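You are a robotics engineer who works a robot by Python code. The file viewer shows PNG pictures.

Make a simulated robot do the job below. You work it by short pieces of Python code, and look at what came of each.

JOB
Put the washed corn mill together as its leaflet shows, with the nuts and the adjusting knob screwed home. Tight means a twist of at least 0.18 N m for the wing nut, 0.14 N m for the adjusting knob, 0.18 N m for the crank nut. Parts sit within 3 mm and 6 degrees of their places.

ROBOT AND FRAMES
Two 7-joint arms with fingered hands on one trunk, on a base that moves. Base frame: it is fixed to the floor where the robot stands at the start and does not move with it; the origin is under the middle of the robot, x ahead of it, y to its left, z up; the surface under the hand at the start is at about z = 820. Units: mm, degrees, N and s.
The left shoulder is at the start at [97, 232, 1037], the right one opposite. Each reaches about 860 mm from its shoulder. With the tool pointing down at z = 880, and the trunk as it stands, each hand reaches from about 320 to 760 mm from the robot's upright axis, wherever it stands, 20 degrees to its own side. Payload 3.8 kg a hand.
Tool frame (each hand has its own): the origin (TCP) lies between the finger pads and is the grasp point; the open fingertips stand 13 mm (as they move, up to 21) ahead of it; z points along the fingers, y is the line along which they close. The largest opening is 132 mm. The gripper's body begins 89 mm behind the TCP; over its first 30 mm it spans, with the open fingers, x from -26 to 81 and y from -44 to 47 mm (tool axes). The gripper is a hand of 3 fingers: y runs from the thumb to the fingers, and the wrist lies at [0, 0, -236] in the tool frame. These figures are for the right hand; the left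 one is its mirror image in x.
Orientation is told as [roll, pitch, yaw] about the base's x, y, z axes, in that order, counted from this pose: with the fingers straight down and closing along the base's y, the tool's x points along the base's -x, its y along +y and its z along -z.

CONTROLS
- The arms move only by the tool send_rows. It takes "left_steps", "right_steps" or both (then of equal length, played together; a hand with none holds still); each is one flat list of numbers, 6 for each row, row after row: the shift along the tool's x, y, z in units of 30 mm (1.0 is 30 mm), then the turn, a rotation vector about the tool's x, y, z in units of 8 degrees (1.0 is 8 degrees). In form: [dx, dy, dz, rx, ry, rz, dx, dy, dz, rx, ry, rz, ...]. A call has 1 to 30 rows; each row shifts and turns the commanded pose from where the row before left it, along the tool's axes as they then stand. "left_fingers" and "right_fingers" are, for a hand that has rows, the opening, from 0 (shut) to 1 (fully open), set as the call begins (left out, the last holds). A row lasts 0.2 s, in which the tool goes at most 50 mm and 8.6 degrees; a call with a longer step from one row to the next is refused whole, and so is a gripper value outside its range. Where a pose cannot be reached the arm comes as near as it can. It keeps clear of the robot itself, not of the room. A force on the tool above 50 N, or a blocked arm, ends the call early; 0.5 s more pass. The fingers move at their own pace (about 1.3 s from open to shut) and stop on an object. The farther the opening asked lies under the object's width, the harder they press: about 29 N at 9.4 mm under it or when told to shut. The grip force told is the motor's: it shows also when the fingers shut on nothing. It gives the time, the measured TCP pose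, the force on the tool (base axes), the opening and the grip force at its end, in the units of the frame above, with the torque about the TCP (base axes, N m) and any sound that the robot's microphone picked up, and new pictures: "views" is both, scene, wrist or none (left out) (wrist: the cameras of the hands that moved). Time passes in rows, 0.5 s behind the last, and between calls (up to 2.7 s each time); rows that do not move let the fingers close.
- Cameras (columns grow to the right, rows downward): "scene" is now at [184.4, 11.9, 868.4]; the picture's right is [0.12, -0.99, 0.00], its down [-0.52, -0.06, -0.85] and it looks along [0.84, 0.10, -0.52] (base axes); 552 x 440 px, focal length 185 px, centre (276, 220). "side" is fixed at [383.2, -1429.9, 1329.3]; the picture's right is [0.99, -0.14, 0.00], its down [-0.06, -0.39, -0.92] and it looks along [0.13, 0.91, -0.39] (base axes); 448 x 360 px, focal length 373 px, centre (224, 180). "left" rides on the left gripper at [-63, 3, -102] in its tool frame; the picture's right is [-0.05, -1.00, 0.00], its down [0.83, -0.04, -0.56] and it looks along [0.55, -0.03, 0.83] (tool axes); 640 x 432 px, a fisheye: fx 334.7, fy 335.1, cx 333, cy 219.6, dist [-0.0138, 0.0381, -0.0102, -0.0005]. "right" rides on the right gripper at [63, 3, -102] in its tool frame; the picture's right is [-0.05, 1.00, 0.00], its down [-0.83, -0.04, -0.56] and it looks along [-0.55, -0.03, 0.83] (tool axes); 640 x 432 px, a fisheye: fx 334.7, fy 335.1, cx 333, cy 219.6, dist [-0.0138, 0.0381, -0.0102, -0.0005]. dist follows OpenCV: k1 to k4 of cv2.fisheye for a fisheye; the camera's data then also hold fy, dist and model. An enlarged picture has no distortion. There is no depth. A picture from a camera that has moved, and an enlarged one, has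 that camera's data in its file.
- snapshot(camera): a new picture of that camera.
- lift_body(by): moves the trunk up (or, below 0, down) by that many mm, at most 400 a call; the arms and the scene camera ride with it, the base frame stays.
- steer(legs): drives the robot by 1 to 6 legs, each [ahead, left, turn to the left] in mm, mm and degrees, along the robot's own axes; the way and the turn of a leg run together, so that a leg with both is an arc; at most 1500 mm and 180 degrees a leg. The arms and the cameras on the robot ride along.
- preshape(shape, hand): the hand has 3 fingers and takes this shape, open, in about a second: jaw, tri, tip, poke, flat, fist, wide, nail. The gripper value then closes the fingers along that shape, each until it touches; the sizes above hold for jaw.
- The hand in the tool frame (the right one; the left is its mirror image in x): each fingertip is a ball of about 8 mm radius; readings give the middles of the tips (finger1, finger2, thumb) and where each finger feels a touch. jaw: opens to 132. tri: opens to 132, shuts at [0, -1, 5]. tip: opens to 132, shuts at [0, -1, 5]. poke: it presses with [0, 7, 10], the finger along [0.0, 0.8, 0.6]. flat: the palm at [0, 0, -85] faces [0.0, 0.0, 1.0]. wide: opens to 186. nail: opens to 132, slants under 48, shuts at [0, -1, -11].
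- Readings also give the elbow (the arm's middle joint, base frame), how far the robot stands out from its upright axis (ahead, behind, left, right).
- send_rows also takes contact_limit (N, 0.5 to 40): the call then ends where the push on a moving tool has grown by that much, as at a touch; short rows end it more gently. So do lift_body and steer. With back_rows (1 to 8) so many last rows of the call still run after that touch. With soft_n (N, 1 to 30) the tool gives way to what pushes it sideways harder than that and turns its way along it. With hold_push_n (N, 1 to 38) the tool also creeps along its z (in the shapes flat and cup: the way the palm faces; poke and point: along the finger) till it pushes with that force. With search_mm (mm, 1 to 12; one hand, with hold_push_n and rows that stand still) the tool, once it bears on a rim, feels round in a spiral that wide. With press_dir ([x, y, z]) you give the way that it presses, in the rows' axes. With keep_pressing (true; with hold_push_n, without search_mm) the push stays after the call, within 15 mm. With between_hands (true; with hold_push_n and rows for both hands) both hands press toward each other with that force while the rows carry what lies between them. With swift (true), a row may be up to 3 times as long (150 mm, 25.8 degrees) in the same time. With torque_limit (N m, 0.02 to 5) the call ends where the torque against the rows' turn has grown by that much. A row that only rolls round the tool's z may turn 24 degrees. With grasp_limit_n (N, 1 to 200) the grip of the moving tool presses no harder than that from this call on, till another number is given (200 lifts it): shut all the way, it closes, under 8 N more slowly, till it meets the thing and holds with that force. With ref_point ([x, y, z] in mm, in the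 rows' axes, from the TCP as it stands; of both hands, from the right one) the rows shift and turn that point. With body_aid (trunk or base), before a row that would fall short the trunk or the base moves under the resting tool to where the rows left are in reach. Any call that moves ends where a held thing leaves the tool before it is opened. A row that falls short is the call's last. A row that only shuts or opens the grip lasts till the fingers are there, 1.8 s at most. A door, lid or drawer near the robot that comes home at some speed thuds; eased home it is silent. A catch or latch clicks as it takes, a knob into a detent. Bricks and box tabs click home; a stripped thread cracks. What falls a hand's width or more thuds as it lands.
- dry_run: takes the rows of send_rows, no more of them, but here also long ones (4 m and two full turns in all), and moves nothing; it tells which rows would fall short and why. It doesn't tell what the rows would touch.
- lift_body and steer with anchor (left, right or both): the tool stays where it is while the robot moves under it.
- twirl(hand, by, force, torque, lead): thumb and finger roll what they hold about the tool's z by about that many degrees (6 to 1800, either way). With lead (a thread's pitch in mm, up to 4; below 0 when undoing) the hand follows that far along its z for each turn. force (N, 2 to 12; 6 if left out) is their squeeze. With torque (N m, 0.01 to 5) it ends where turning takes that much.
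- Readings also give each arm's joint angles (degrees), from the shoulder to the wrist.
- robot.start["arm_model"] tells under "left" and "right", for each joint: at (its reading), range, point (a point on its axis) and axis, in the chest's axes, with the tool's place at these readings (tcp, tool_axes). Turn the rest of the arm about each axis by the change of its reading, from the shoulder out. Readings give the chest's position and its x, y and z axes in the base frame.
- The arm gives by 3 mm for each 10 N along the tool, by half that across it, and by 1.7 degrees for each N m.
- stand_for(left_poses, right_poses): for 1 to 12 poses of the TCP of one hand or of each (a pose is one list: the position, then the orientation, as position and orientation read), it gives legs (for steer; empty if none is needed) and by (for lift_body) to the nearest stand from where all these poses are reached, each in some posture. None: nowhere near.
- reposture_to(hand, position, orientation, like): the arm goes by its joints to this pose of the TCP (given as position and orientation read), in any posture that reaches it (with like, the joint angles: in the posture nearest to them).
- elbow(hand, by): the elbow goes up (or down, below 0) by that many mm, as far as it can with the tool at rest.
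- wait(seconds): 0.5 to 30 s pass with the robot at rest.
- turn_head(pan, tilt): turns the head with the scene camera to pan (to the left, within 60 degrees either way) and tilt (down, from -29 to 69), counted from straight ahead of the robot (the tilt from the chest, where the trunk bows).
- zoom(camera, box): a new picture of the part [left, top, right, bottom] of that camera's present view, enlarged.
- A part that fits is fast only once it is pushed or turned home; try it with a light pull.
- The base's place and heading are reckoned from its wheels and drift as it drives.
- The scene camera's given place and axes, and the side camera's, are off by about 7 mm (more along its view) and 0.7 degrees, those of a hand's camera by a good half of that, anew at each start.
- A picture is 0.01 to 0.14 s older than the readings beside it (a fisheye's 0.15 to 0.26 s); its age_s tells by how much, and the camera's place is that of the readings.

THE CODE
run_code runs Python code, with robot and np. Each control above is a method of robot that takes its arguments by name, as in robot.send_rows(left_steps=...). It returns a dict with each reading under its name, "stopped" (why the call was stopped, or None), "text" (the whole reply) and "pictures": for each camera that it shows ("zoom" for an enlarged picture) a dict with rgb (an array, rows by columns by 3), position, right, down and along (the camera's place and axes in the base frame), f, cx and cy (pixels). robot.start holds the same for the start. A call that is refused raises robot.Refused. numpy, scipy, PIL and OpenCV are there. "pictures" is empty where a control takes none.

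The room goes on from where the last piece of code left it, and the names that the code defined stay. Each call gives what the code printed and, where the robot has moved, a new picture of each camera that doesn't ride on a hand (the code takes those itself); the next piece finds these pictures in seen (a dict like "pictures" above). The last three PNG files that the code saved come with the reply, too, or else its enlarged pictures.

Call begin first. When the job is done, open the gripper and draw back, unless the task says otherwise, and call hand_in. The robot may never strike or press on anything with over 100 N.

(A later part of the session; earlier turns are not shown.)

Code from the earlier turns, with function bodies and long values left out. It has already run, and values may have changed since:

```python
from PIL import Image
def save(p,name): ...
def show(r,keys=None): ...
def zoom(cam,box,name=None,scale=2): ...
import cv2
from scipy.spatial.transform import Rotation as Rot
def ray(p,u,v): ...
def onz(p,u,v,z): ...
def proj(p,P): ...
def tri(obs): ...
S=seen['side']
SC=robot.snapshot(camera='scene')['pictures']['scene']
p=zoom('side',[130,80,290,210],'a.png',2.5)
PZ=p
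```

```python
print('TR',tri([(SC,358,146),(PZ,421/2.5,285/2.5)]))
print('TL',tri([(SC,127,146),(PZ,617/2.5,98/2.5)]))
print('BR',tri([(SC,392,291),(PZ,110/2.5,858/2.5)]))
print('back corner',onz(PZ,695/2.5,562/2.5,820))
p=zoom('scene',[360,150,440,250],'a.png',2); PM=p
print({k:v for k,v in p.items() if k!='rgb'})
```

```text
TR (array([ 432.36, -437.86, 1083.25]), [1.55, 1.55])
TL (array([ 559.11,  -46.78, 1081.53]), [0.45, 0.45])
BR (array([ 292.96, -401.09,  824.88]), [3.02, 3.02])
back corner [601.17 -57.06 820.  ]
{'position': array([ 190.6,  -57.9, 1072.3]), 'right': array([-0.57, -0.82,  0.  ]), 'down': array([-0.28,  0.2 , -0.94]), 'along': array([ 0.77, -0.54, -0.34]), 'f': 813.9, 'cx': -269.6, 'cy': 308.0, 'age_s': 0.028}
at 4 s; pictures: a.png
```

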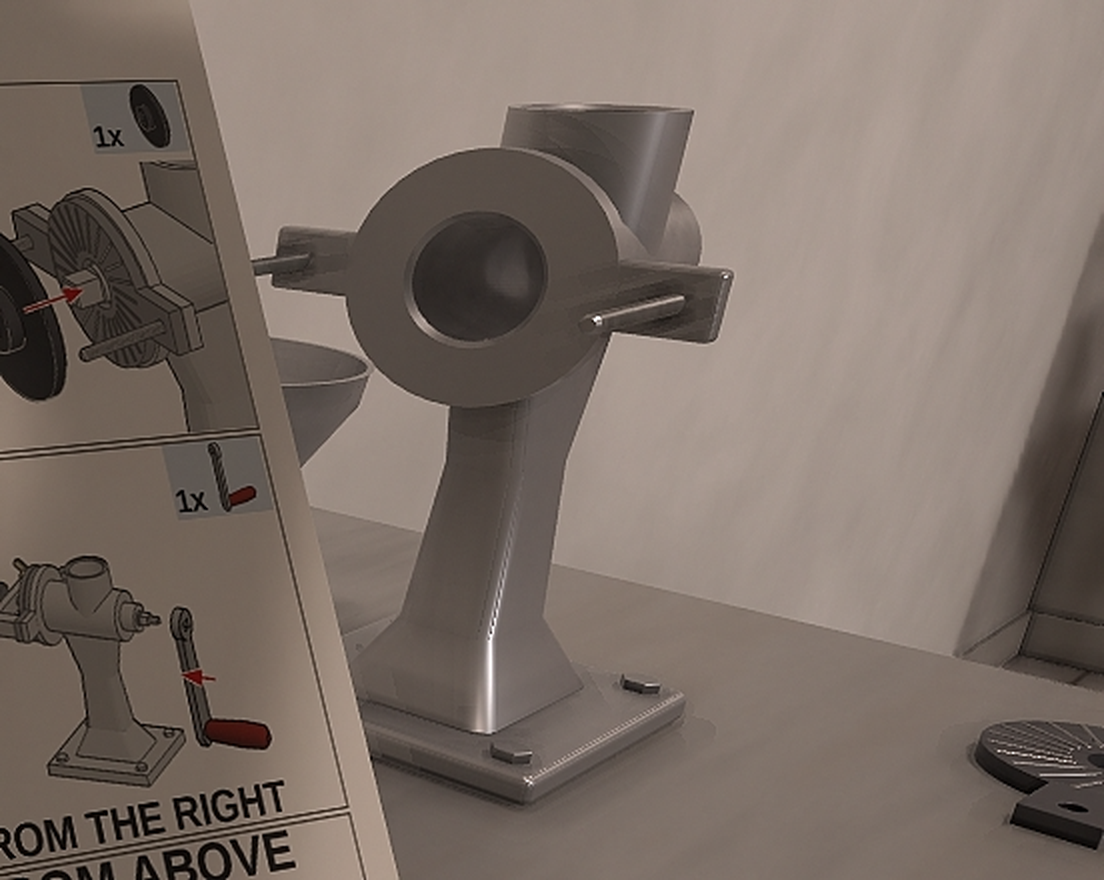

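```python
print('stud near tip',tri([(PM,592/2,322/2),(PZ,294/2.5,648/2.5)]))
print('neck top',tri([(PM,600/2,107/2),(PZ,484/2.5,636/2.5)]))
print('ear near top corner',tri([(PM,733/2,272/2),(PZ,264/2.5,697/2.5)]))
o,d=ray(PM,478/2,277/2)
for y in (-680,-700,-720,-740): print(o+d*(y-o[1])/d[1])
o,d=ray(PZ,504/2.5,875/2.5)
for y in (-780,-800,-820,-840): print(o+d*(y-o[1])/d[1])
```

```text
stud near tip (array([ 378.82, -579.41,  991.23]), [3.54, 3.54])
neck top (array([ 436.79, -702.35, 1042.09]), [4.05, 4.05])
ear near top corner (array([ 369.2 , -645.14, 1000.83]), [3.83, 3.83])
[ 457.11 -680.    987.99]
[ 465.68 -700.    985.28]
[ 474.25 -720.    982.57]
[ 482.81 -740.    979.86]
[ 432.43 -780.    997.14]
[ 430.91 -800.   1007.36]
[ 429.4  -820.   1017.59]
[ 427.88 -840.   1027.81]
at 4 s; pictures: none, as the robot has not moved
```

```python
R0=np.diag([-1.,1,-1])
def o2R(o): return Rot.from_euler('xyz',o,degrees=True).as_matrix()@R0
def R2o(R): return Rot.from_matrix(R@R0.T).as_euler('xyz',degrees=True)
ST={}
def upd(r):
    ST.update({k:v for k,v in r.items() if k not in('pictures',)}); return r
def pose(h): return np.array(ST[h+'_position'],float), o2R(ST[h+'_orientation'])
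def unit(v): v=np.array(v,float); return v/np.linalg.norm(v)
def mkR(z,y):
    z=unit(z); y=np.array(y,float); y=unit(y-z*(y@z)); return np.column_stack([np.cross(y,z),y,z])
def rot(ax,deg): return Rot.from_rotvec(unit(ax)*np.radians(deg)).as_matrix()
def rows_between(p0,Ra,p1,Rb,step=30,astep=7,n=None):
    rv=Rot.from_matrix(Ra.T@Rb).as_rotvec(); ang=np.degrees(np.linalg.norm(rv)); d=np.linalg.norm(p1-p0)
    if n is None: n=max(1,int(np.ceil(d/step-1e-6)),int(np.ceil(ang/astep-1e-6)))
    rows=[];R=Ra.copy()
    for i in range(n):
        rows.append(list(R.T@(p1-p0)/n/30)+list(np.degrees(rv)/n/8)); R=R@Rot.from_rotvec(rv/n).as_matrix()
    return rows
def flat(rows): return [float(x) for r in rows for x in r]
def brief(h,r=None):
    r=r or ST
    s=f"{h}: p={np.array(r[h+'_position'])} o={np.array(r[h+'_orientation'])} F={np.array(r[h+'_force'])} T={np.array(r[h+'_ft_torque'])} w={r[h+'_gripper_width']} g={r[h+'_grip_force']} q={np.round(r[h+'_joint angles']).astype(int)}"
    if r.get('stopped'): s+=f" STOP: {r['stopped']}"
    known=('clock','left_','right_','trunk travel','robot x','stands out','chest','head pan')
    ex=[l for l in r['text'].split('\n') if not l.startswith(known) or 'touch' in l]
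    if ex: s+=' | '+' | '.join(ex)
    print(s)
def send(h,rows,f=None,quiet=False,**kw):
    r=None
    for i in range(0,len(rows),30):
        a={h+'_steps':flat(rows[i:i+30])}
        if f is not None: a[h+'_fingers']=float(f)
        r=upd(robot.send_rows(**a,**kw))
        if r['stopped']: break
    if not quiet or r['stopped']: brief(h,r)
    return r
def goto(h,p=None,R=None,f=None,step=30,astep=7,quiet=False,**kw):
    p0,Ra=pose(h); p=p0 if p is None else np.array(p,float); R=Ra if R is None else R
    return send(h,rows_between(p0,Ra,p,R,step,astep),f,quiet,**kw)
def rel(h,d,f=None,step=30,quiet=False,**kw):
    p0,Ra=pose(h); return send(h,rows_between(p0,Ra,p0+np.array(d,float),Ra,step),f,quiet,**kw)
def dry(h,poses):
    p0,Ra=pose(h); rows=[]
    for p,R in poses:
        rows+=rows_between(p0,Ra,np.array(p,float),R,1e4,60); p0,Ra=np.array(p,float),R
    r=robot.dry_run(**{h+'_steps':flat(rows)}); print(r['text']); return r
def snap(cam,name=None,scale=1.5):
    p=robot.snapshot(camera=cam)['pictures'][cam]
    if name:
        im=Image.fromarray(np.asarray(p['rgb']).astype('uint8')); im=im.resize((int(im.width*scale),int(im.height*scale)),Image.LANCZOS); im.save(name)
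    return p
upd(robot.wait(seconds=0.5)); brief('left'); brief('right')
p=snap('right'); P,R=pose('right'); print(R.T@(p['position']-P), R.T@p['along'],R.T@p['right'],R.T@p['down'])
print([m for m in dir(robot) if not m.startswith('_')])
```

```text
left: p=[ 514.7  215.3 1218.1] o=[-0.1 -0.1  0. ] F=[0.6 0.  0. ] T=[-0.02 -0.02  0.01] w=131.9 g=0.0 q=[113  56 -65  68 -76 115 -48]
right: p=[ 397.9 -186.4 1125.3] o=[-0.2 -0.1  0. ] F=[0.4 0.4 0.1] T=[-0.03 -0.03  0.01] w=132.0 g=0.0 q=[  89   61  -42  109  104 -115  -18]
[  62.02    2.95 -101.62] [-0.55 -0.03  0.83] [-0.05  1.   -0.  ] [-0.83 -0.04 -0.56]
['Refused', 'start']
at 4 s; pictures: scene, side
```

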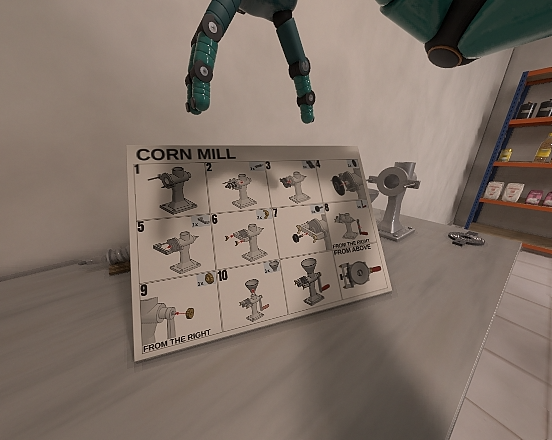

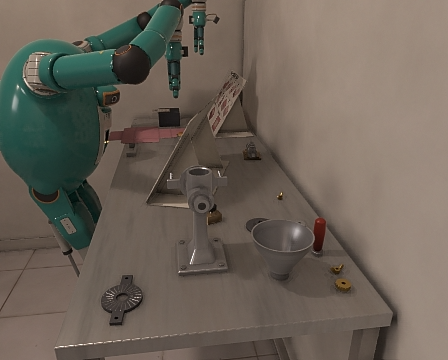

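```python
Rd=o2R([0,0,0])
Rt=rot([0,1,0],-15)@Rd
print(Rt[:,2])
goto('right',[440,-186,1055],Rt,f=0)
zA=zoom('side',[160,90,235,150],'a.png',2)
for i in range(12):
    r=rel('right',[4,0,0],step=2,contact_limit=2.5)
    if r['stopped']: break
zB=zoom('side',[160,90,235,150],'b.png',2)
```

```text
[ 0.26  0.   -0.97]
right: p=[ 442.  -182.7 1053.1] o=[  0.2 -14.8  -0.1] F=[-0.3 -0.4  0. ] T=[-0.02  0.05  0.03] w=112.0 g=0.0 q=[ 87  67 -56 119  87 -95 -19] | right joints allow a turn about the tool's z of: [190.0, -150.0]
right: p=[ 445.8 -185.  1055.2] o=[  0.3 -14.8  -0.2] F=[-0.4  0.3 -0.3] T=[ 0.01 -0.02 -0.01] w=77.4 g=0.1 q=[ 87  67 -56 118  87 -95 -19] | right joints allow a turn about the tool's z of: [190.0, -150.0]
right: p=[ 447.4 -183.6 1054.2] o=[  0.2 -14.8  -0.2] F=[ 0.4 -0.2 -0.6] T=[ 0.   -0.02  0.02] w=48.9 g=0.1 q=[ 87  66 -56 118  87 -95 -20] | right joints allow a turn about the tool's z of: [190.0, -150.0]
right: p=[ 452.1 -185.4 1054.6] o=[  0.2 -14.8  -0.1] F=[-0.8 -0.6  0.1] T=[0.01 0.02 0.04] w=12.9 g=0.1 q=[ 87  66 -56 117  87 -95 -20] | right joints allow a turn about the tool's z of: [190.0, -150.0]
right: p=[ 455.4 -184.3 1055.2] o=[  0.2 -14.8  -0.2] F=[-0.2  0.2 -0.5] T=[ 0.03 -0.04 -0.05] w=0.3 g=29.3 q=[ 87  66 -56 116  87 -95 -21] | right joints allow a turn about the tool's z of: [190.0, -150.0]
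right: p=[ 459.6 -184.6 1054.3] o=[  0.3 -14.8  -0.2] F=[-0.6  0.5  0. ] T=[-0.03  0.    0.04] w=0.3 g=28.8 q=[ 87  66 -56 115  86 -95 -22] | right joints allow a turn about the tool's z of: [190.0, -150.0]
right: p=[ 463.8 -185.4 1055. ] o=[  0.3 -14.8  -0.1] F=[ 0.1 -0.5 -0.5] T=[0.01 0.   0.  ] w=0.3 g=29.0 q=[ 87  65 -56 114  86 -95 -22] | right joints allow a turn about the tool's z of: [190.0, -150.0]
right: p=[ 467.6 -184.8 1055.3] o=[  0.3 -14.8  -0.2] F=[0.4 0.5 0.5] T=[0.02 0.01 0.03] w=0.3 g=28.7 q=[ 87  65 -56 113  86 -95 -23] | right joints allow a turn about the tool's z of: [190.0, -150.0]
right: p=[ 471.8 -183.9 1054.1] o=[  0.3 -14.8  -0.1] F=[-1.2  0.  -0.2] T=[ 0.    0.01 -0.02] w=0.3 g=29.2 q=[ 87  64 -56 112  86 -95 -24] | right joints allow a turn about the tool's z of: [200.0, -140.0]
right: p=[ 475.5 -184.6 1055.6] o=[  0.2 -14.8  -0.1] F=[-0.2  1.1  1.4] T=[0.01 0.03 0.  ] w=0.3 g=29.5 q=[ 87  64 -56 112  86 -95 -24] | right joints allow a turn about the tool's z of: [200.0, -140.0]
right: p=[ 480.3 -184.9 1056.1] o=[  0.2 -14.8  -0.2] F=[-0.1  0.4  0.6] T=[0.   0.01 0.01] w=0.3 g=29.1 q=[ 87  64 -57 110  85 -95 -25] | right joints allow a turn about the tool's z of: [200.0, -140.0]
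right: p=[ 482.3 -185.2 1055.4] o=[  0.3 -14.8  -0.2] F=[-0.1  0.5  0. ] T=[-0.01  0.   -0.03] w=0.3 g=29.4 q=[ 88  64 -57 110  85 -95 -25] | right joints allow a turn about the tool's z of: [200.0, -140.0]
right: p=[ 486.9 -184.9 1055.8] o=[  0.2 -14.8  -0.2] F=[-0.8  0.7  1.7] T=[ 0.01  0.   -0.02] w=0.3 g=29.1 q=[ 88  63 -57 109  85 -95 -26] | right joints allow a turn about the tool's z of: [200.0, -140.0]
at 16 s; pictures: scene, side, a.png, b.png
```

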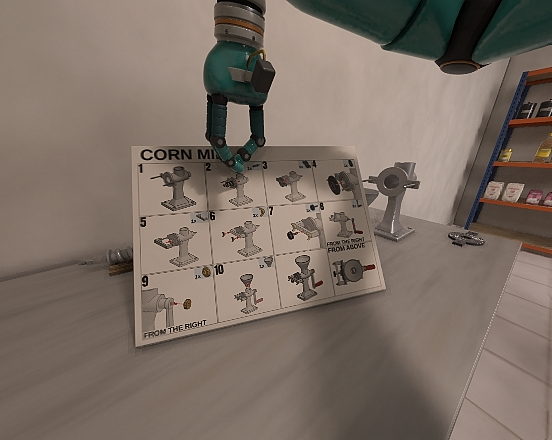

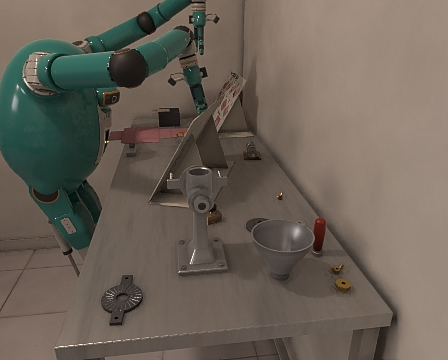

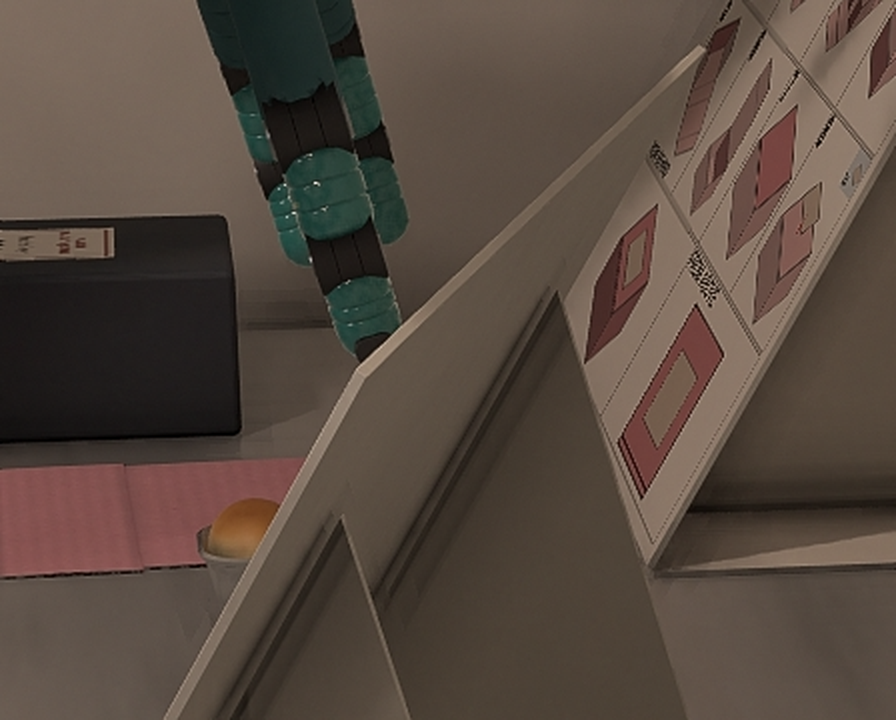

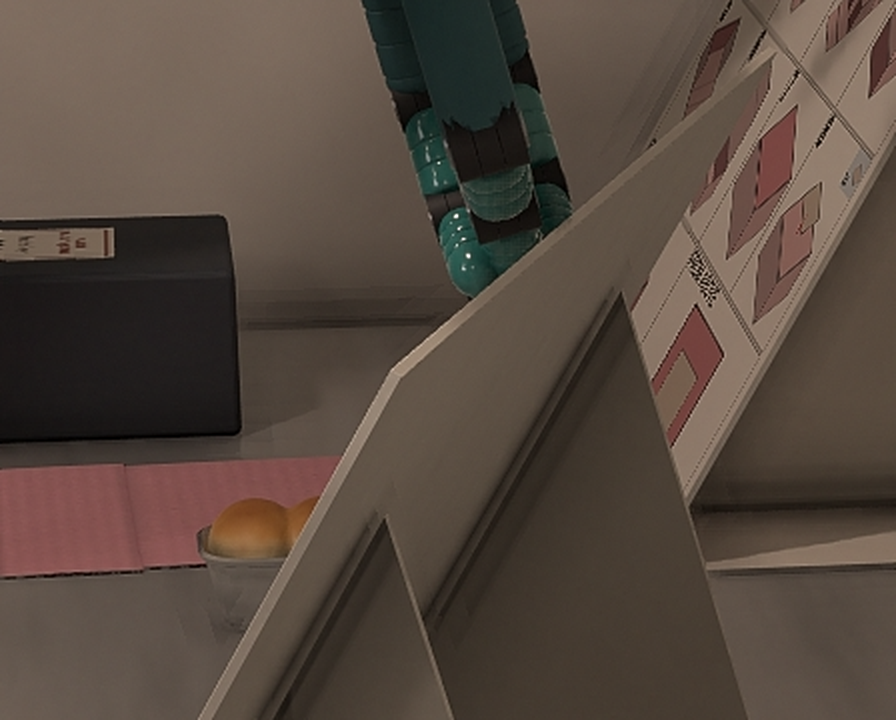

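```python
rel('right',[-40,0,0],step=3)
goto('right',[430,-186,1120])
SC2=snap('scene')
print('BL',onz(SC2,135,361,820))
zB=zoom('side',[130,80,290,210],'a.png',2.5)
p=zoom('scene',[110,130,410,370],'b.png',2)
```

```text
right: p=[ 446.6 -184.3 1054.6] o=[  0.3 -14.8  -0.2] F=[ 0.3 -0.2  0.8] T=[0.01 0.01 0.02] w=0.3 g=29.1 q=[ 88  67 -56 118  87 -94 -20] | right joints allow a turn about the tool's z of: [190.0, -150.0]
right: p=[ 428.3 -188.  1120. ] o=[  0.3 -14.8  -0.2] F=[-0.1  0.4 -0.3] T=[-0.01 -0.01  0.  ] w=0.3 g=29.2 q=[  94   69  -52  117   96 -101  -19] | right joints allow a turn about the tool's z of: [190.0, -150.0]
BL [426.13  -2.25 820.  ]
at 20 s; pictures: scene, side, a.png, b.png
```

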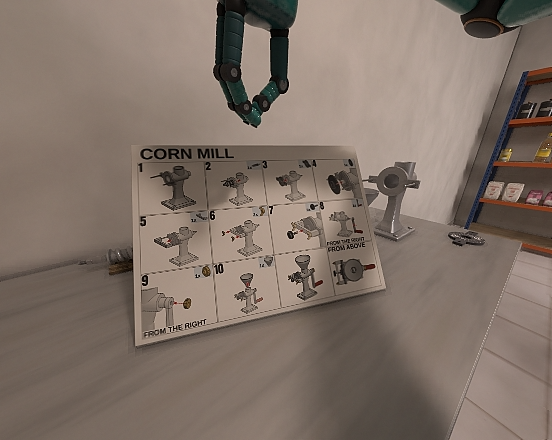

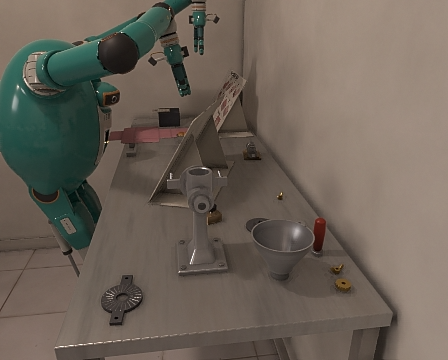

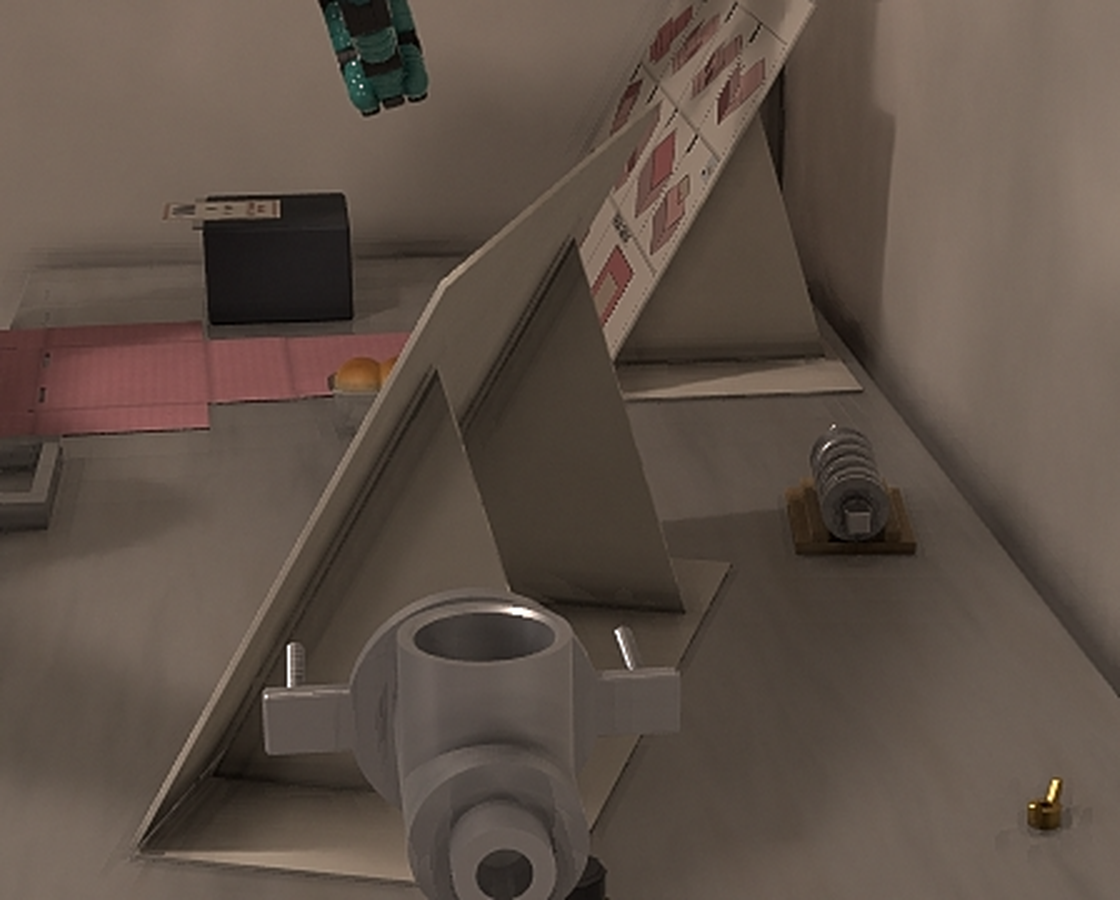

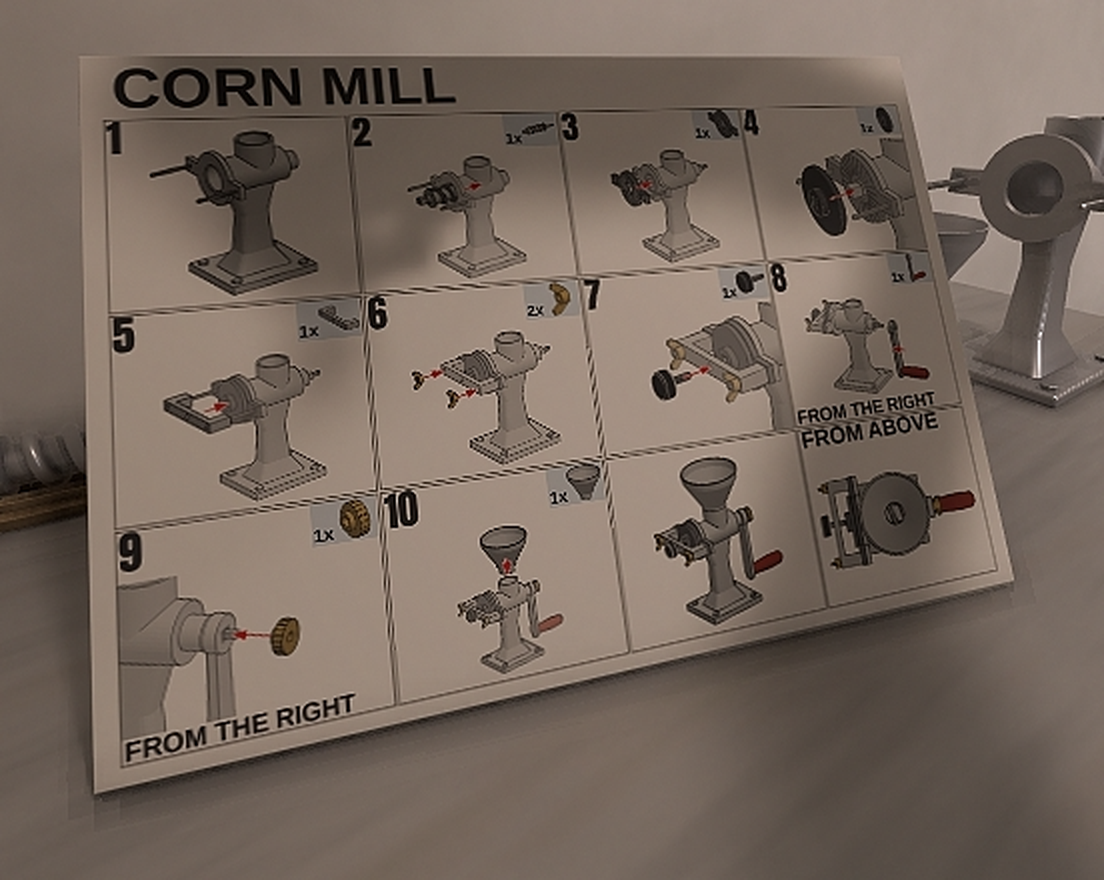

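```python
LEAF0=dict(TR=[432,-438,1083],TL=[559,-47,1082],BR=[293,-401,822],BL=[427,-2,820])
def ortho(ps,x0,x1,y0,y1,z=820,s=1.2,name='o.png',grid=50):
    # picture up = +x, picture left = +y
    W=int((y1-y0)*s);H=int((x1-x0)*s)
    Y,X=np.meshgrid(y1-(np.arange(W)+.5)/s,x1-(np.arange(H)+.5)/s)
    p=ps
    q=np.stack([X,Y,np.full_like(X,z)],-1)-np.array(p['position'])
    c=np.stack([q@p['right'],q@p['down'],q@p['along']],-1)
    if p.get('model')=='fisheye':
        rr=np.hypot(c[...,0],c[...,1])+1e-9; th=np.arctan2(rr,c[...,2]); k=p['dist']
        td=th*(1+k[0]*th**2+k[1]*th**4+k[2]*th**6+k[3]*th**8)
        u=p['cx']+p['f']*td*c[...,0]/rr; v=p['cy']+p['fy']*td*c[...,1]/rr
    else:
        u=p['cx']+p['f']*c[...,0]/c[...,2]; v=p['cy']+p['f']*c[...,1]/c[...,2]
    im=cv2.remap(np.asarray(p['rgb']).astype('uint8'),u.astype('float32'),v.astype('float32'),cv2.INTER_CUBIC)
    im=np.ascontiguousarray(im); ov=im.copy()
    for x in range(int(np.ceil(x0/grid))*grid,int(x1)+1,grid):
        r_=int((x1-x)*s); cv2.line(ov,(0,r_),(W,r_),(0,255,255),1); cv2.putText(im,str(x),(2,r_-2),0,0.4,(0,255,255),1);cv2.putText(ov,str(x),(2,r_-2),0,0.4,(0,255,255),1)
    for y in range(int(np.ceil(y0/grid))*grid,int(y1)+1,grid):
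        c_=int((y1-y)*s); cv2.line(ov,(c_,0),(c_,H),(0,255,255),1); cv2.putText(im,str(y),(c_+2,12),0,0.4,(0,255,255),1); cv2.putText(ov,str(y),(c_+2,12),0,0.4,(0,255,255),1)
    im=cv2.addWeighted(im,0.75,ov,0.25,0)
    Image.fromarray(im).save(name)
goto('left',[540,90,1240],rot([0,1,0],-33)@Rd)
robot.wait(seconds=0.5)
L1=snap('left','l.png')
ortho(L1,100,850,-400,600,s=1.1)
```

```text
left: p=[ 540.7   86.6 1239.8] o=[  0.1 -33.   -0.4] F=[ 0.1 -0.1  0.2] T=[ 0.    0.01 -0.04] w=131.9 g=0.1 q=[121  53 -72  92 -92  91 -24] | left joints allow a turn about the tool's z of: [140.0, -190.0]
at 23 s; pictures: scene, side, l.png, o.png
```

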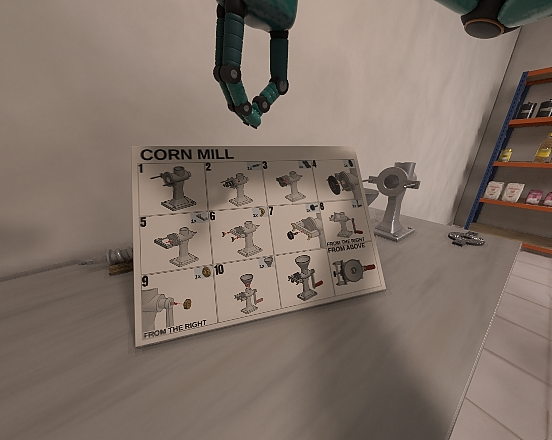

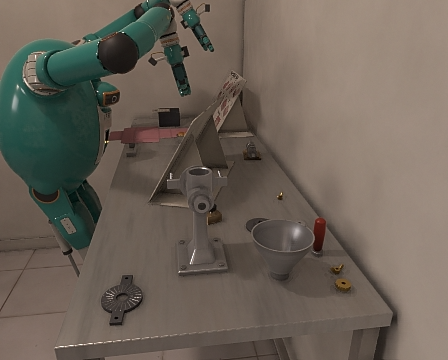

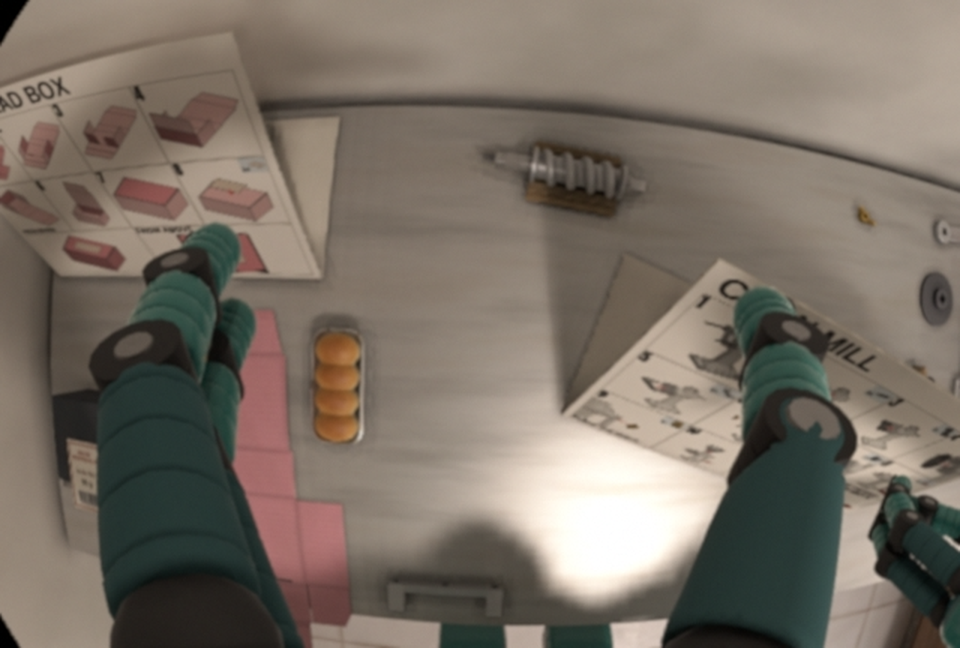

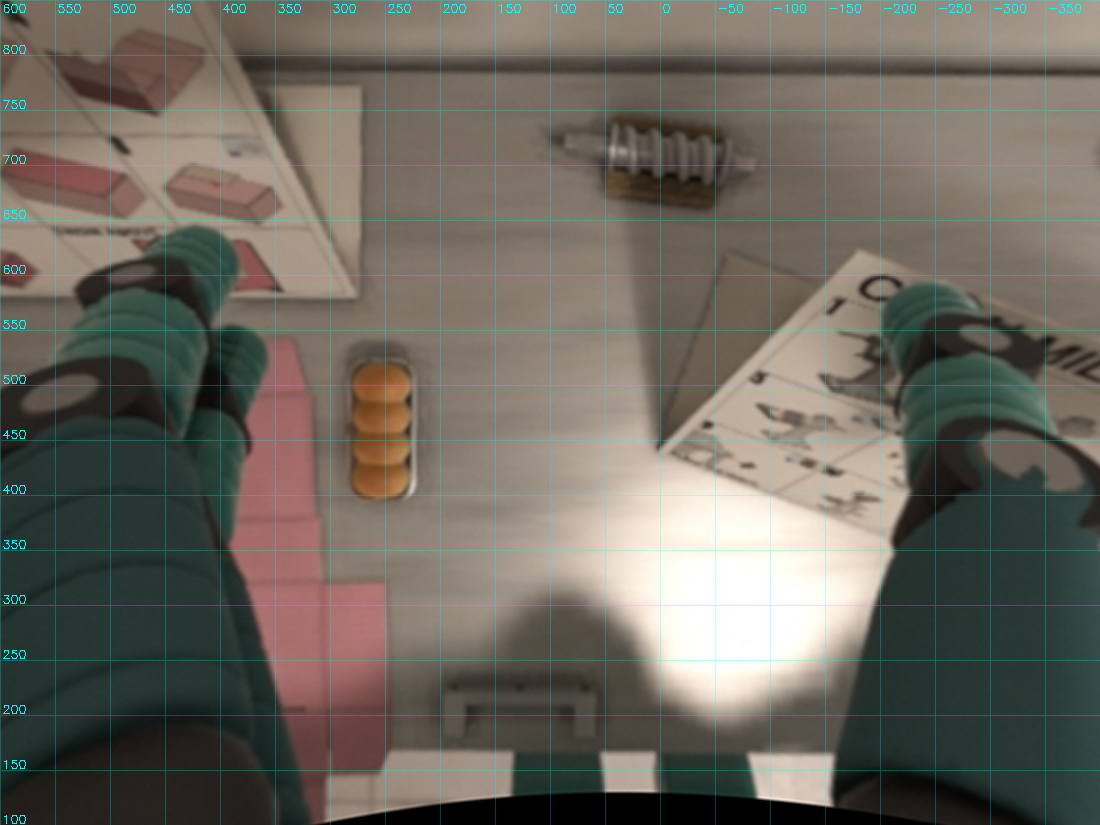

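```python
goto('right',[400,-300,1240],rot([0,1,0],-30)@Rd)
Rm90=rot([0,0,1],-90)@Rd; Rp90=rot([0,0,1],90)@Rd
for t in (0,15,25,35):
    R=rot([0,1,0],-t)@Rm90
    print('tilt',t); dry('left',[([700,-20,1000],R),([700,-25,850],R)])
print(ST['text'])
```

```text
right: p=[ 399.7 -299.2 1240.7] o=[  0.  -30.2   0.1] F=[ 0.1 -0.3 -0.2] T=[-0.02  0.02 -0.02] w=0.3 g=29.1 q=[  94   93  -38  120  102 -100  -36] | right joints allow a turn about the tool's z of: [200.0, -130.0]
tilt 0
left hand would fall short: row 2, 3 (row 2: the arm is stretched; short by 93.0 mm and 29.0 degrees; no clear posture reaches the last pose from here; it does with the base 100.0 mm ahead and 0.0 to the left and the trunk moved by -150.0; with body_aid the robot looks for a place from which the rows are in reach)
left fingertips at the last pose, as now bent (base frame): [[775.0, -33.0, 846.0], [775.0, -9.0, 846.0], [626.0, -22.0, 847.0]]
tilt 15
left hand would fall short: row 2, 3 (row 2: the arm is stretched; short by 43.0 mm and 13.0 degrees; the last pose is in reach with the trunk moved by -100.0 mm; with body_aid the robot looks for a place from which the rows are in reach)
left fingertips at the last pose, as now bent (base frame): [[774.0, -33.0, 866.0], [774.0, -9.0, 866.0], [629.0, -22.0, 828.0]]
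tilt 25
left hand would fall short: row 3 (row 3: the arm is stretched; short by 75.0 mm and 0.0 degrees; the last pose is in reach with the trunk moved by -100.0 mm; with body_aid the robot looks for a place from which the rows are in reach)
left fingertips at the last pose, as now bent (base frame): [[770.0, -33.0, 878.0], [770.0, -9.0, 878.0], [635.0, -22.0, 816.0]]
tilt 35
every row is in reach
left fingertips at the last pose, as now bent (base frame): [[764.0, -33.0, 890.0], [764.0, -9.0, 890.0], [642.0, -22.0, 805.0]]
clock: 24.2
left_position: [540.7, 86.4, 1239.3]
left_orientation: [0.1, -32.8, -0.3]
left_force: [1.0, -0.2, -0.4]
left_ft_torque: [-0.03, -0.01, 0.0]
left_gripper_width: 131.9
left_grip_force: 0.0
left_shape: jaw
left_fingertips: [[-12.5, 73.4, 4.0], [12.2, 74.2, 4.8], [0.5, -74.3, 3.6]]
left_joint angles: [120.7, 53.1, -71.8, 92.4, -92.1, 90.7, -23.9]
left_elbow: [289.0, 346.9, 1353.8]
right_position: [399.7, -299.2, 1240.7]
right_orientation: [0.0, -30.2, 0.1]
right_force: [0.1, -0.3, -0.2]
right_ft_torque: [-0.02, 0.02, -0.02]
right_gripper_width: 0.3
right_grip_force: 29.1
right_shape: jaw
right_fingertips: [[12.3, -1.0, 2.9], [-12.4, -1.2, 3.3], [0.1, -1.5, 0.7]]
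right_joint angles: [94.4, 92.8, -37.8, 120.4, 101.5, -100.0, -35.5]
right_elbow: [144.7, -520.5, 1295.4]
right joints allow a turn about the tool's z of: [200.0, -130.0]
trunk travel left (down, up): [-475.0, 7.0]
robot x, y, heading: [1.9, -3.0, -0.1]
stands out: [564.0, 280.0, 412.0, 589.0]
chest position: [-11.0, 0.6, 1178.4]
chest axes: [[0.9883, 0.0, -0.1528], [0.0, 1.0, 0.0001], [0.1528, 0.0, 0.9883]]
head pan, tilt: [-35.1, 20.1]
at 24 s; pictures: scene, side
```

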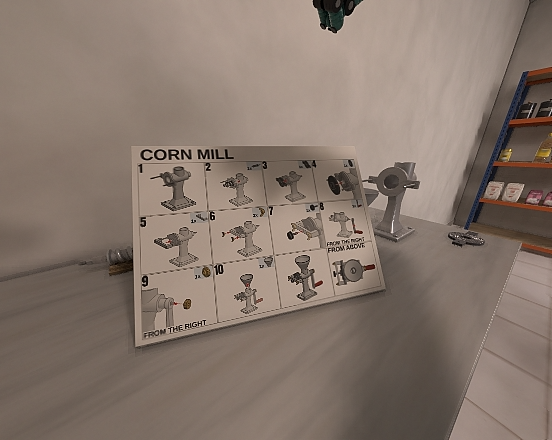

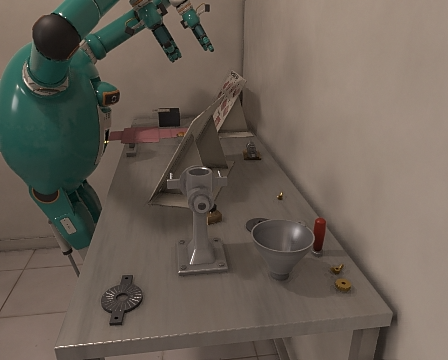

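```python
r=upd(robot.turn_head(pan=-60,tilt=45)); 
snap('scene','a.png',2)
goto('left',[450,250,1230],rot([0,1,0],-5)@Rd,f=1)
snap('left','l.png')
```

```text
left: p=[ 448.1  252.3 1229.1] o=[ 0.3 -5.2  0.2] F=[0.7 1.3 0.8] T=[0.   0.   0.01] w=131.9 g=0.2 q=[120  74 -75  91 -66 106 -42] | left joints allow a turn about the tool's z of: [130.0, -220.0]
at 27 s; pictures: scene, side, a.png, l.png
```

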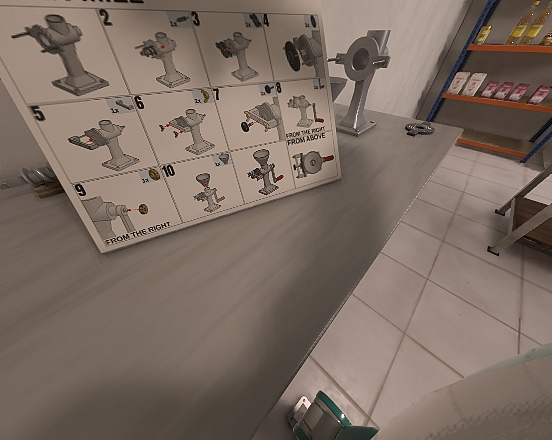

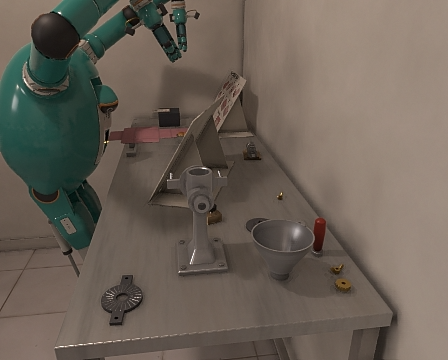

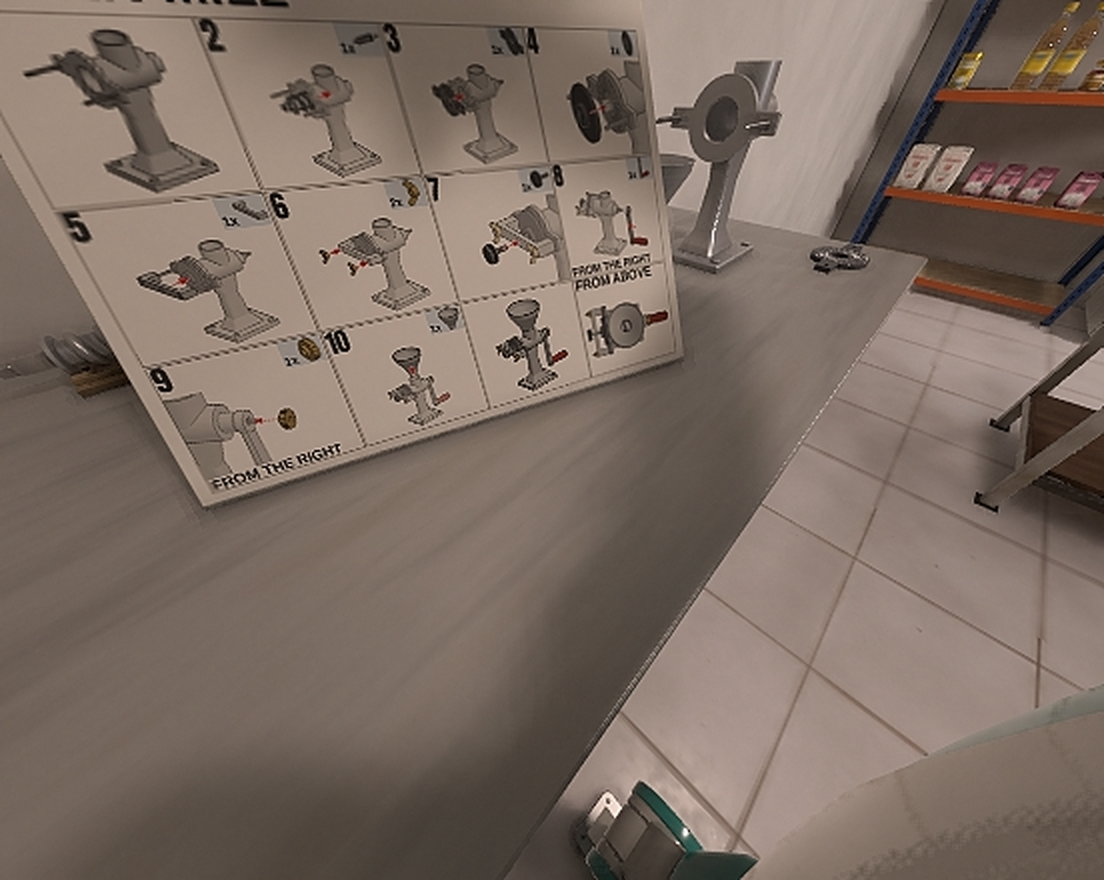

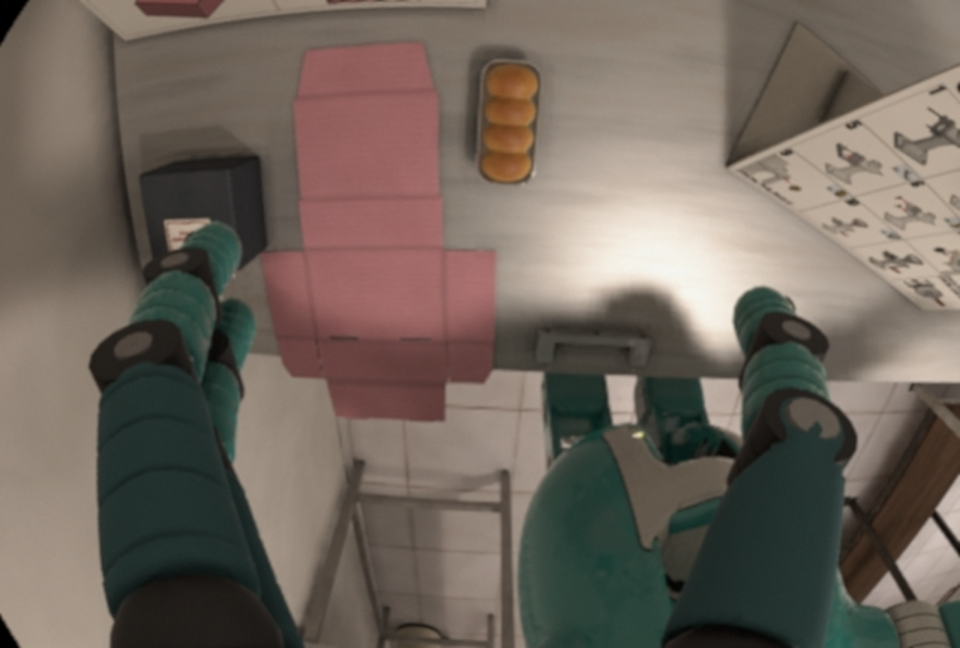

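```python
sc=snap('scene'); l=snap('left')
print(onz(sc,987/2,503/2,0),onz(sc,1000/2,425/2,0))
print(onz(l,357/1.5,463/1.5,0),onz(l,505/1.5,470/1.5,0),onz(l,850/1.5,498/1.5,0))
goto('left',[450,250,1230],rot([0,1,0],8)@Rd,f=1)
l2=snap('left','l.png')
zoom('side',[0,120,200,320],'a.png',2)
```

```text
[ -370.68 -1609.51     0.  ] [ -369.81 -2149.68     0.  ]
[-826.1   720.14    0.  ] [-813.63  161.82    0.  ] [-1080.43 -1572.28     0.  ]
left: p=[ 451.   249.1 1231.8] o=[-0.3  8.1  0. ] F=[-0.1 -0.2  0.4] T=[-0.02  0.01 -0.04] w=131.9 g=0.1 q=[124  66 -85  76 -58 113 -49] | left joints allow a turn about the tool's z of: [120.0, -240.0]
at 28 s; pictures: scene, side, l.png, a.png
```

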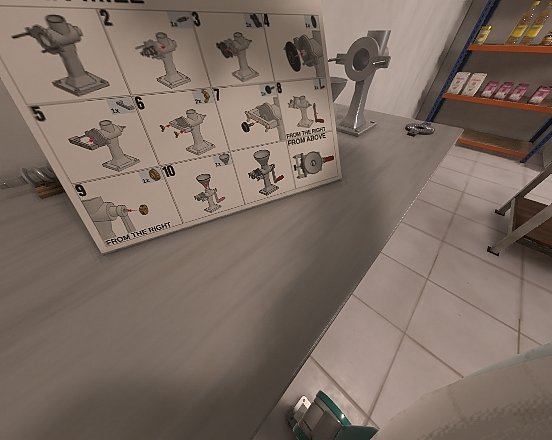

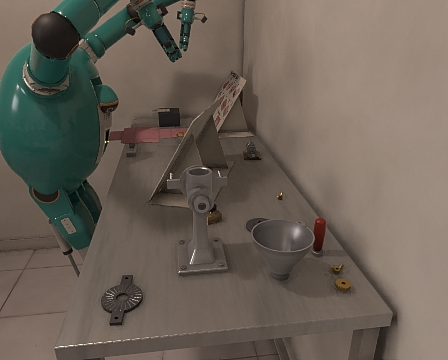

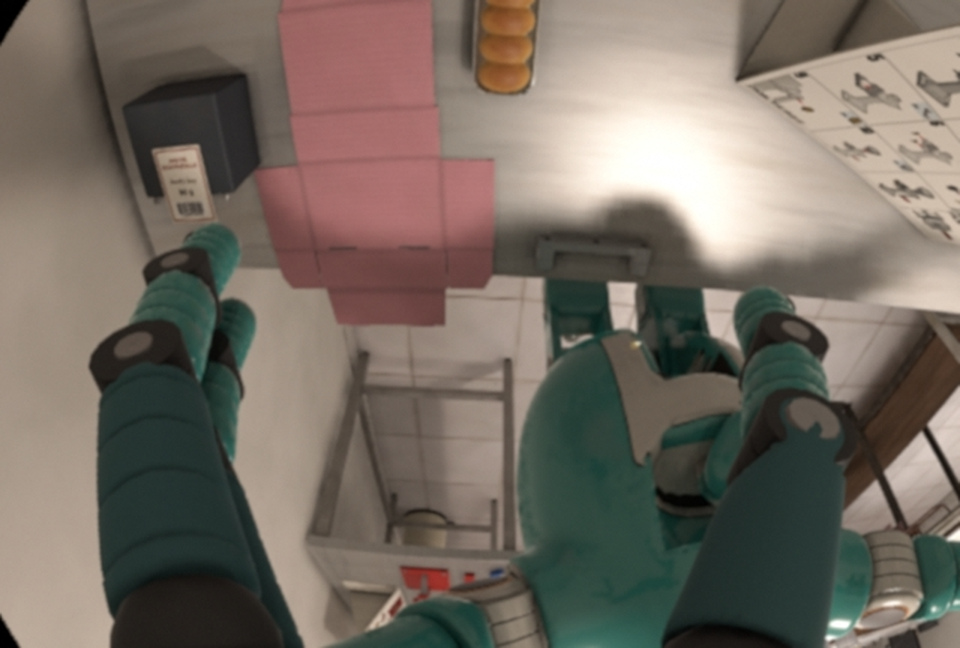

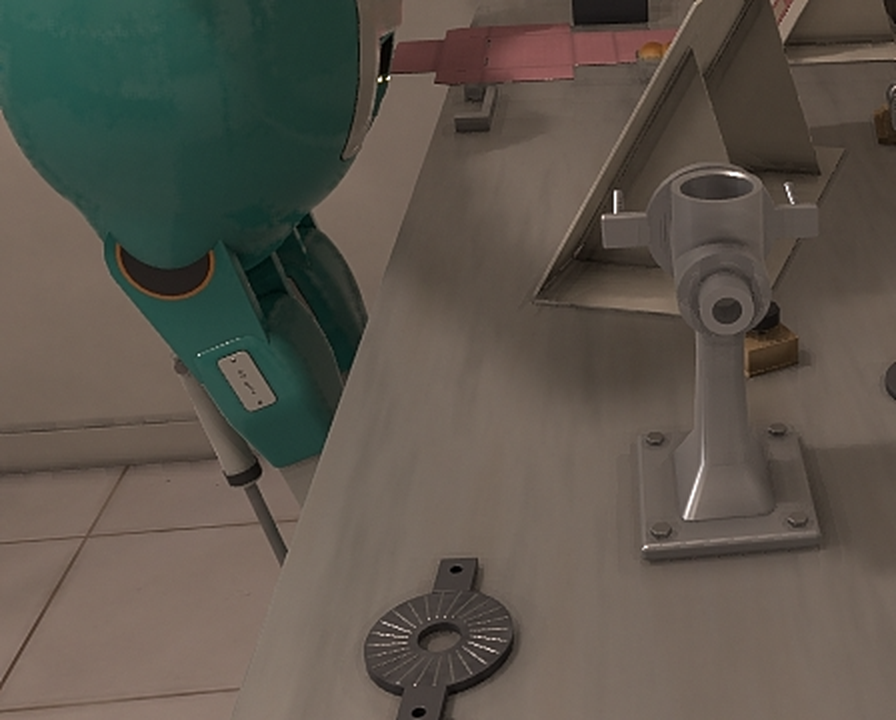

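```python
r=upd(robot.steer(legs=[[-110,0,0]])); print(r['text'])
upd(robot.turn_head(pan=35,tilt=55))
sc=snap('scene','a.png',2); print({k:v for k,v in sc.items() if k!='rgb'})
print(proj(sc,[205,128,830]))
```

```text
clock: 30.1
left_position: [342.2, 249.5, 1230.7]
left_orientation: [-0.2, 8.0, 0.0]
left_force: [0.9, 0.2, 0.2]
left_ft_torque: [0.04, -0.02, 0.01]
left_gripper_width: 131.9
left_grip_force: 0.1
left_shape: jaw
left_fingertips: [[-12.5, 73.4, 4.0], [12.2, 74.2, 4.8], [0.5, -74.3, 3.6]]
left_joint angles: [123.8, 66.0, -84.7, 76.3, -57.9, 113.2, -48.7]
left_elbow: [142.4, 410.0, 1367.2]
right_position: [291.2, -300.4, 1239.6]
right_orientation: [0.0, -30.1, 0.0]
right_force: [0.9, -0.4, -0.5]
right_ft_torque: [-0.04, -0.02, 0.02]
right_gripper_width: 0.3
right_grip_force: 29.2
right_shape: jaw
right_fingertips: [[12.3, -1.0, 2.9], [-12.4, -1.2, 3.3], [0.1, -1.5, 0.7]]
right_joint angles: [95.8, 93.2, -39.9, 120.4, 101.7, -99.2, -35.6]
right_elbow: [30.8, -520.9, 1300.1]
trunk travel left (down, up): [-476.0, 6.0]
robot x, y, heading: [-108.6, 0.3, -0.4]
stands out: [555.0, 280.0, 481.0, 588.0]
chest position: [-121.0, 0.3, 1178.8]
chest axes: [[0.9884, -0.0009, -0.1521], [0.0009, 1.0, 0.0], [0.1521, -0.0001, 0.9884]]
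head pan, tilt: [-45.8, 44.9]
{'position': array([  61.8,   43.2, 1017.3]), 'right': array([ 0.56, -0.83,  0.  ]), 'down': array([-0.68, -0.46, -0.57]), 'along': array([ 0.47,  0.32, -0.82]), 'f': 185.0, 'cx': 276.0, 'cy': 220.0, 'age_s': 0.046}
[283.83 198.46]
at 32 s; pictures: scene, side, a.png
```

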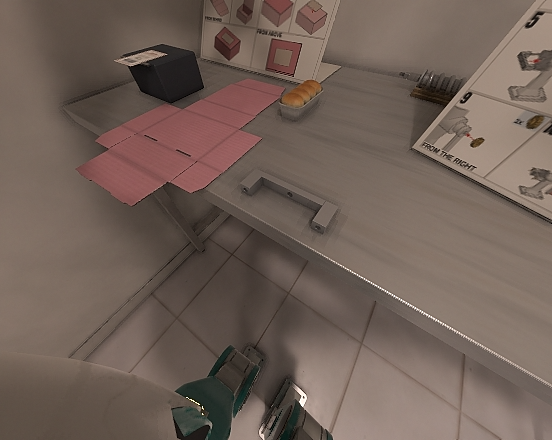

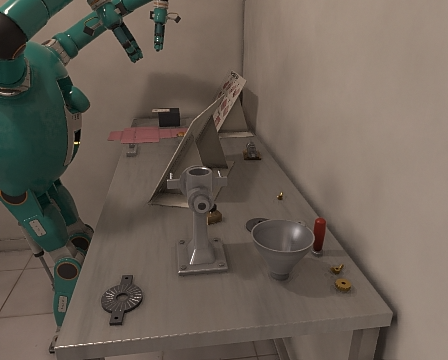

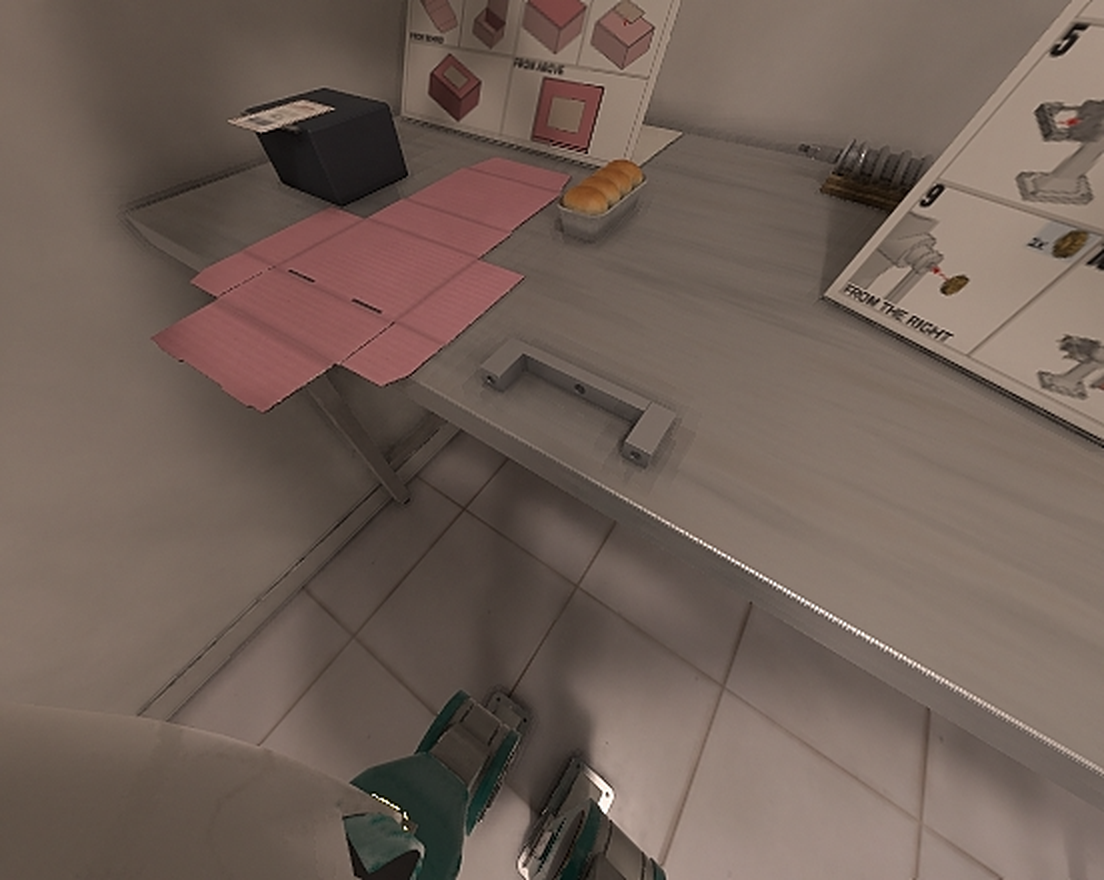

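```python
pz=zoom('scene',[232,155,342,243],'a.png',2); BZ=pz
dry('left',[([260,170,1000],Rm90),([215,128,930],Rm90),([215,128,830],Rm90)])
dry('left',[([260,170,1000],Rp90),([215,128,930],Rp90),([215,128,830],Rp90)])
```

```text
every row is in reach
left fingertips at the last pose, as now bent (base frame): [[289.0, 116.0, 825.0], [289.0, 140.0, 825.0], [140.0, 129.0, 826.0]]
every row is in reach
left fingertips at the last pose, as now bent (base frame): [[141.0, 141.0, 825.0], [141.0, 117.0, 825.0], [290.0, 128.0, 826.0]]
at 32 s; pictures: scene, side, a.png
```

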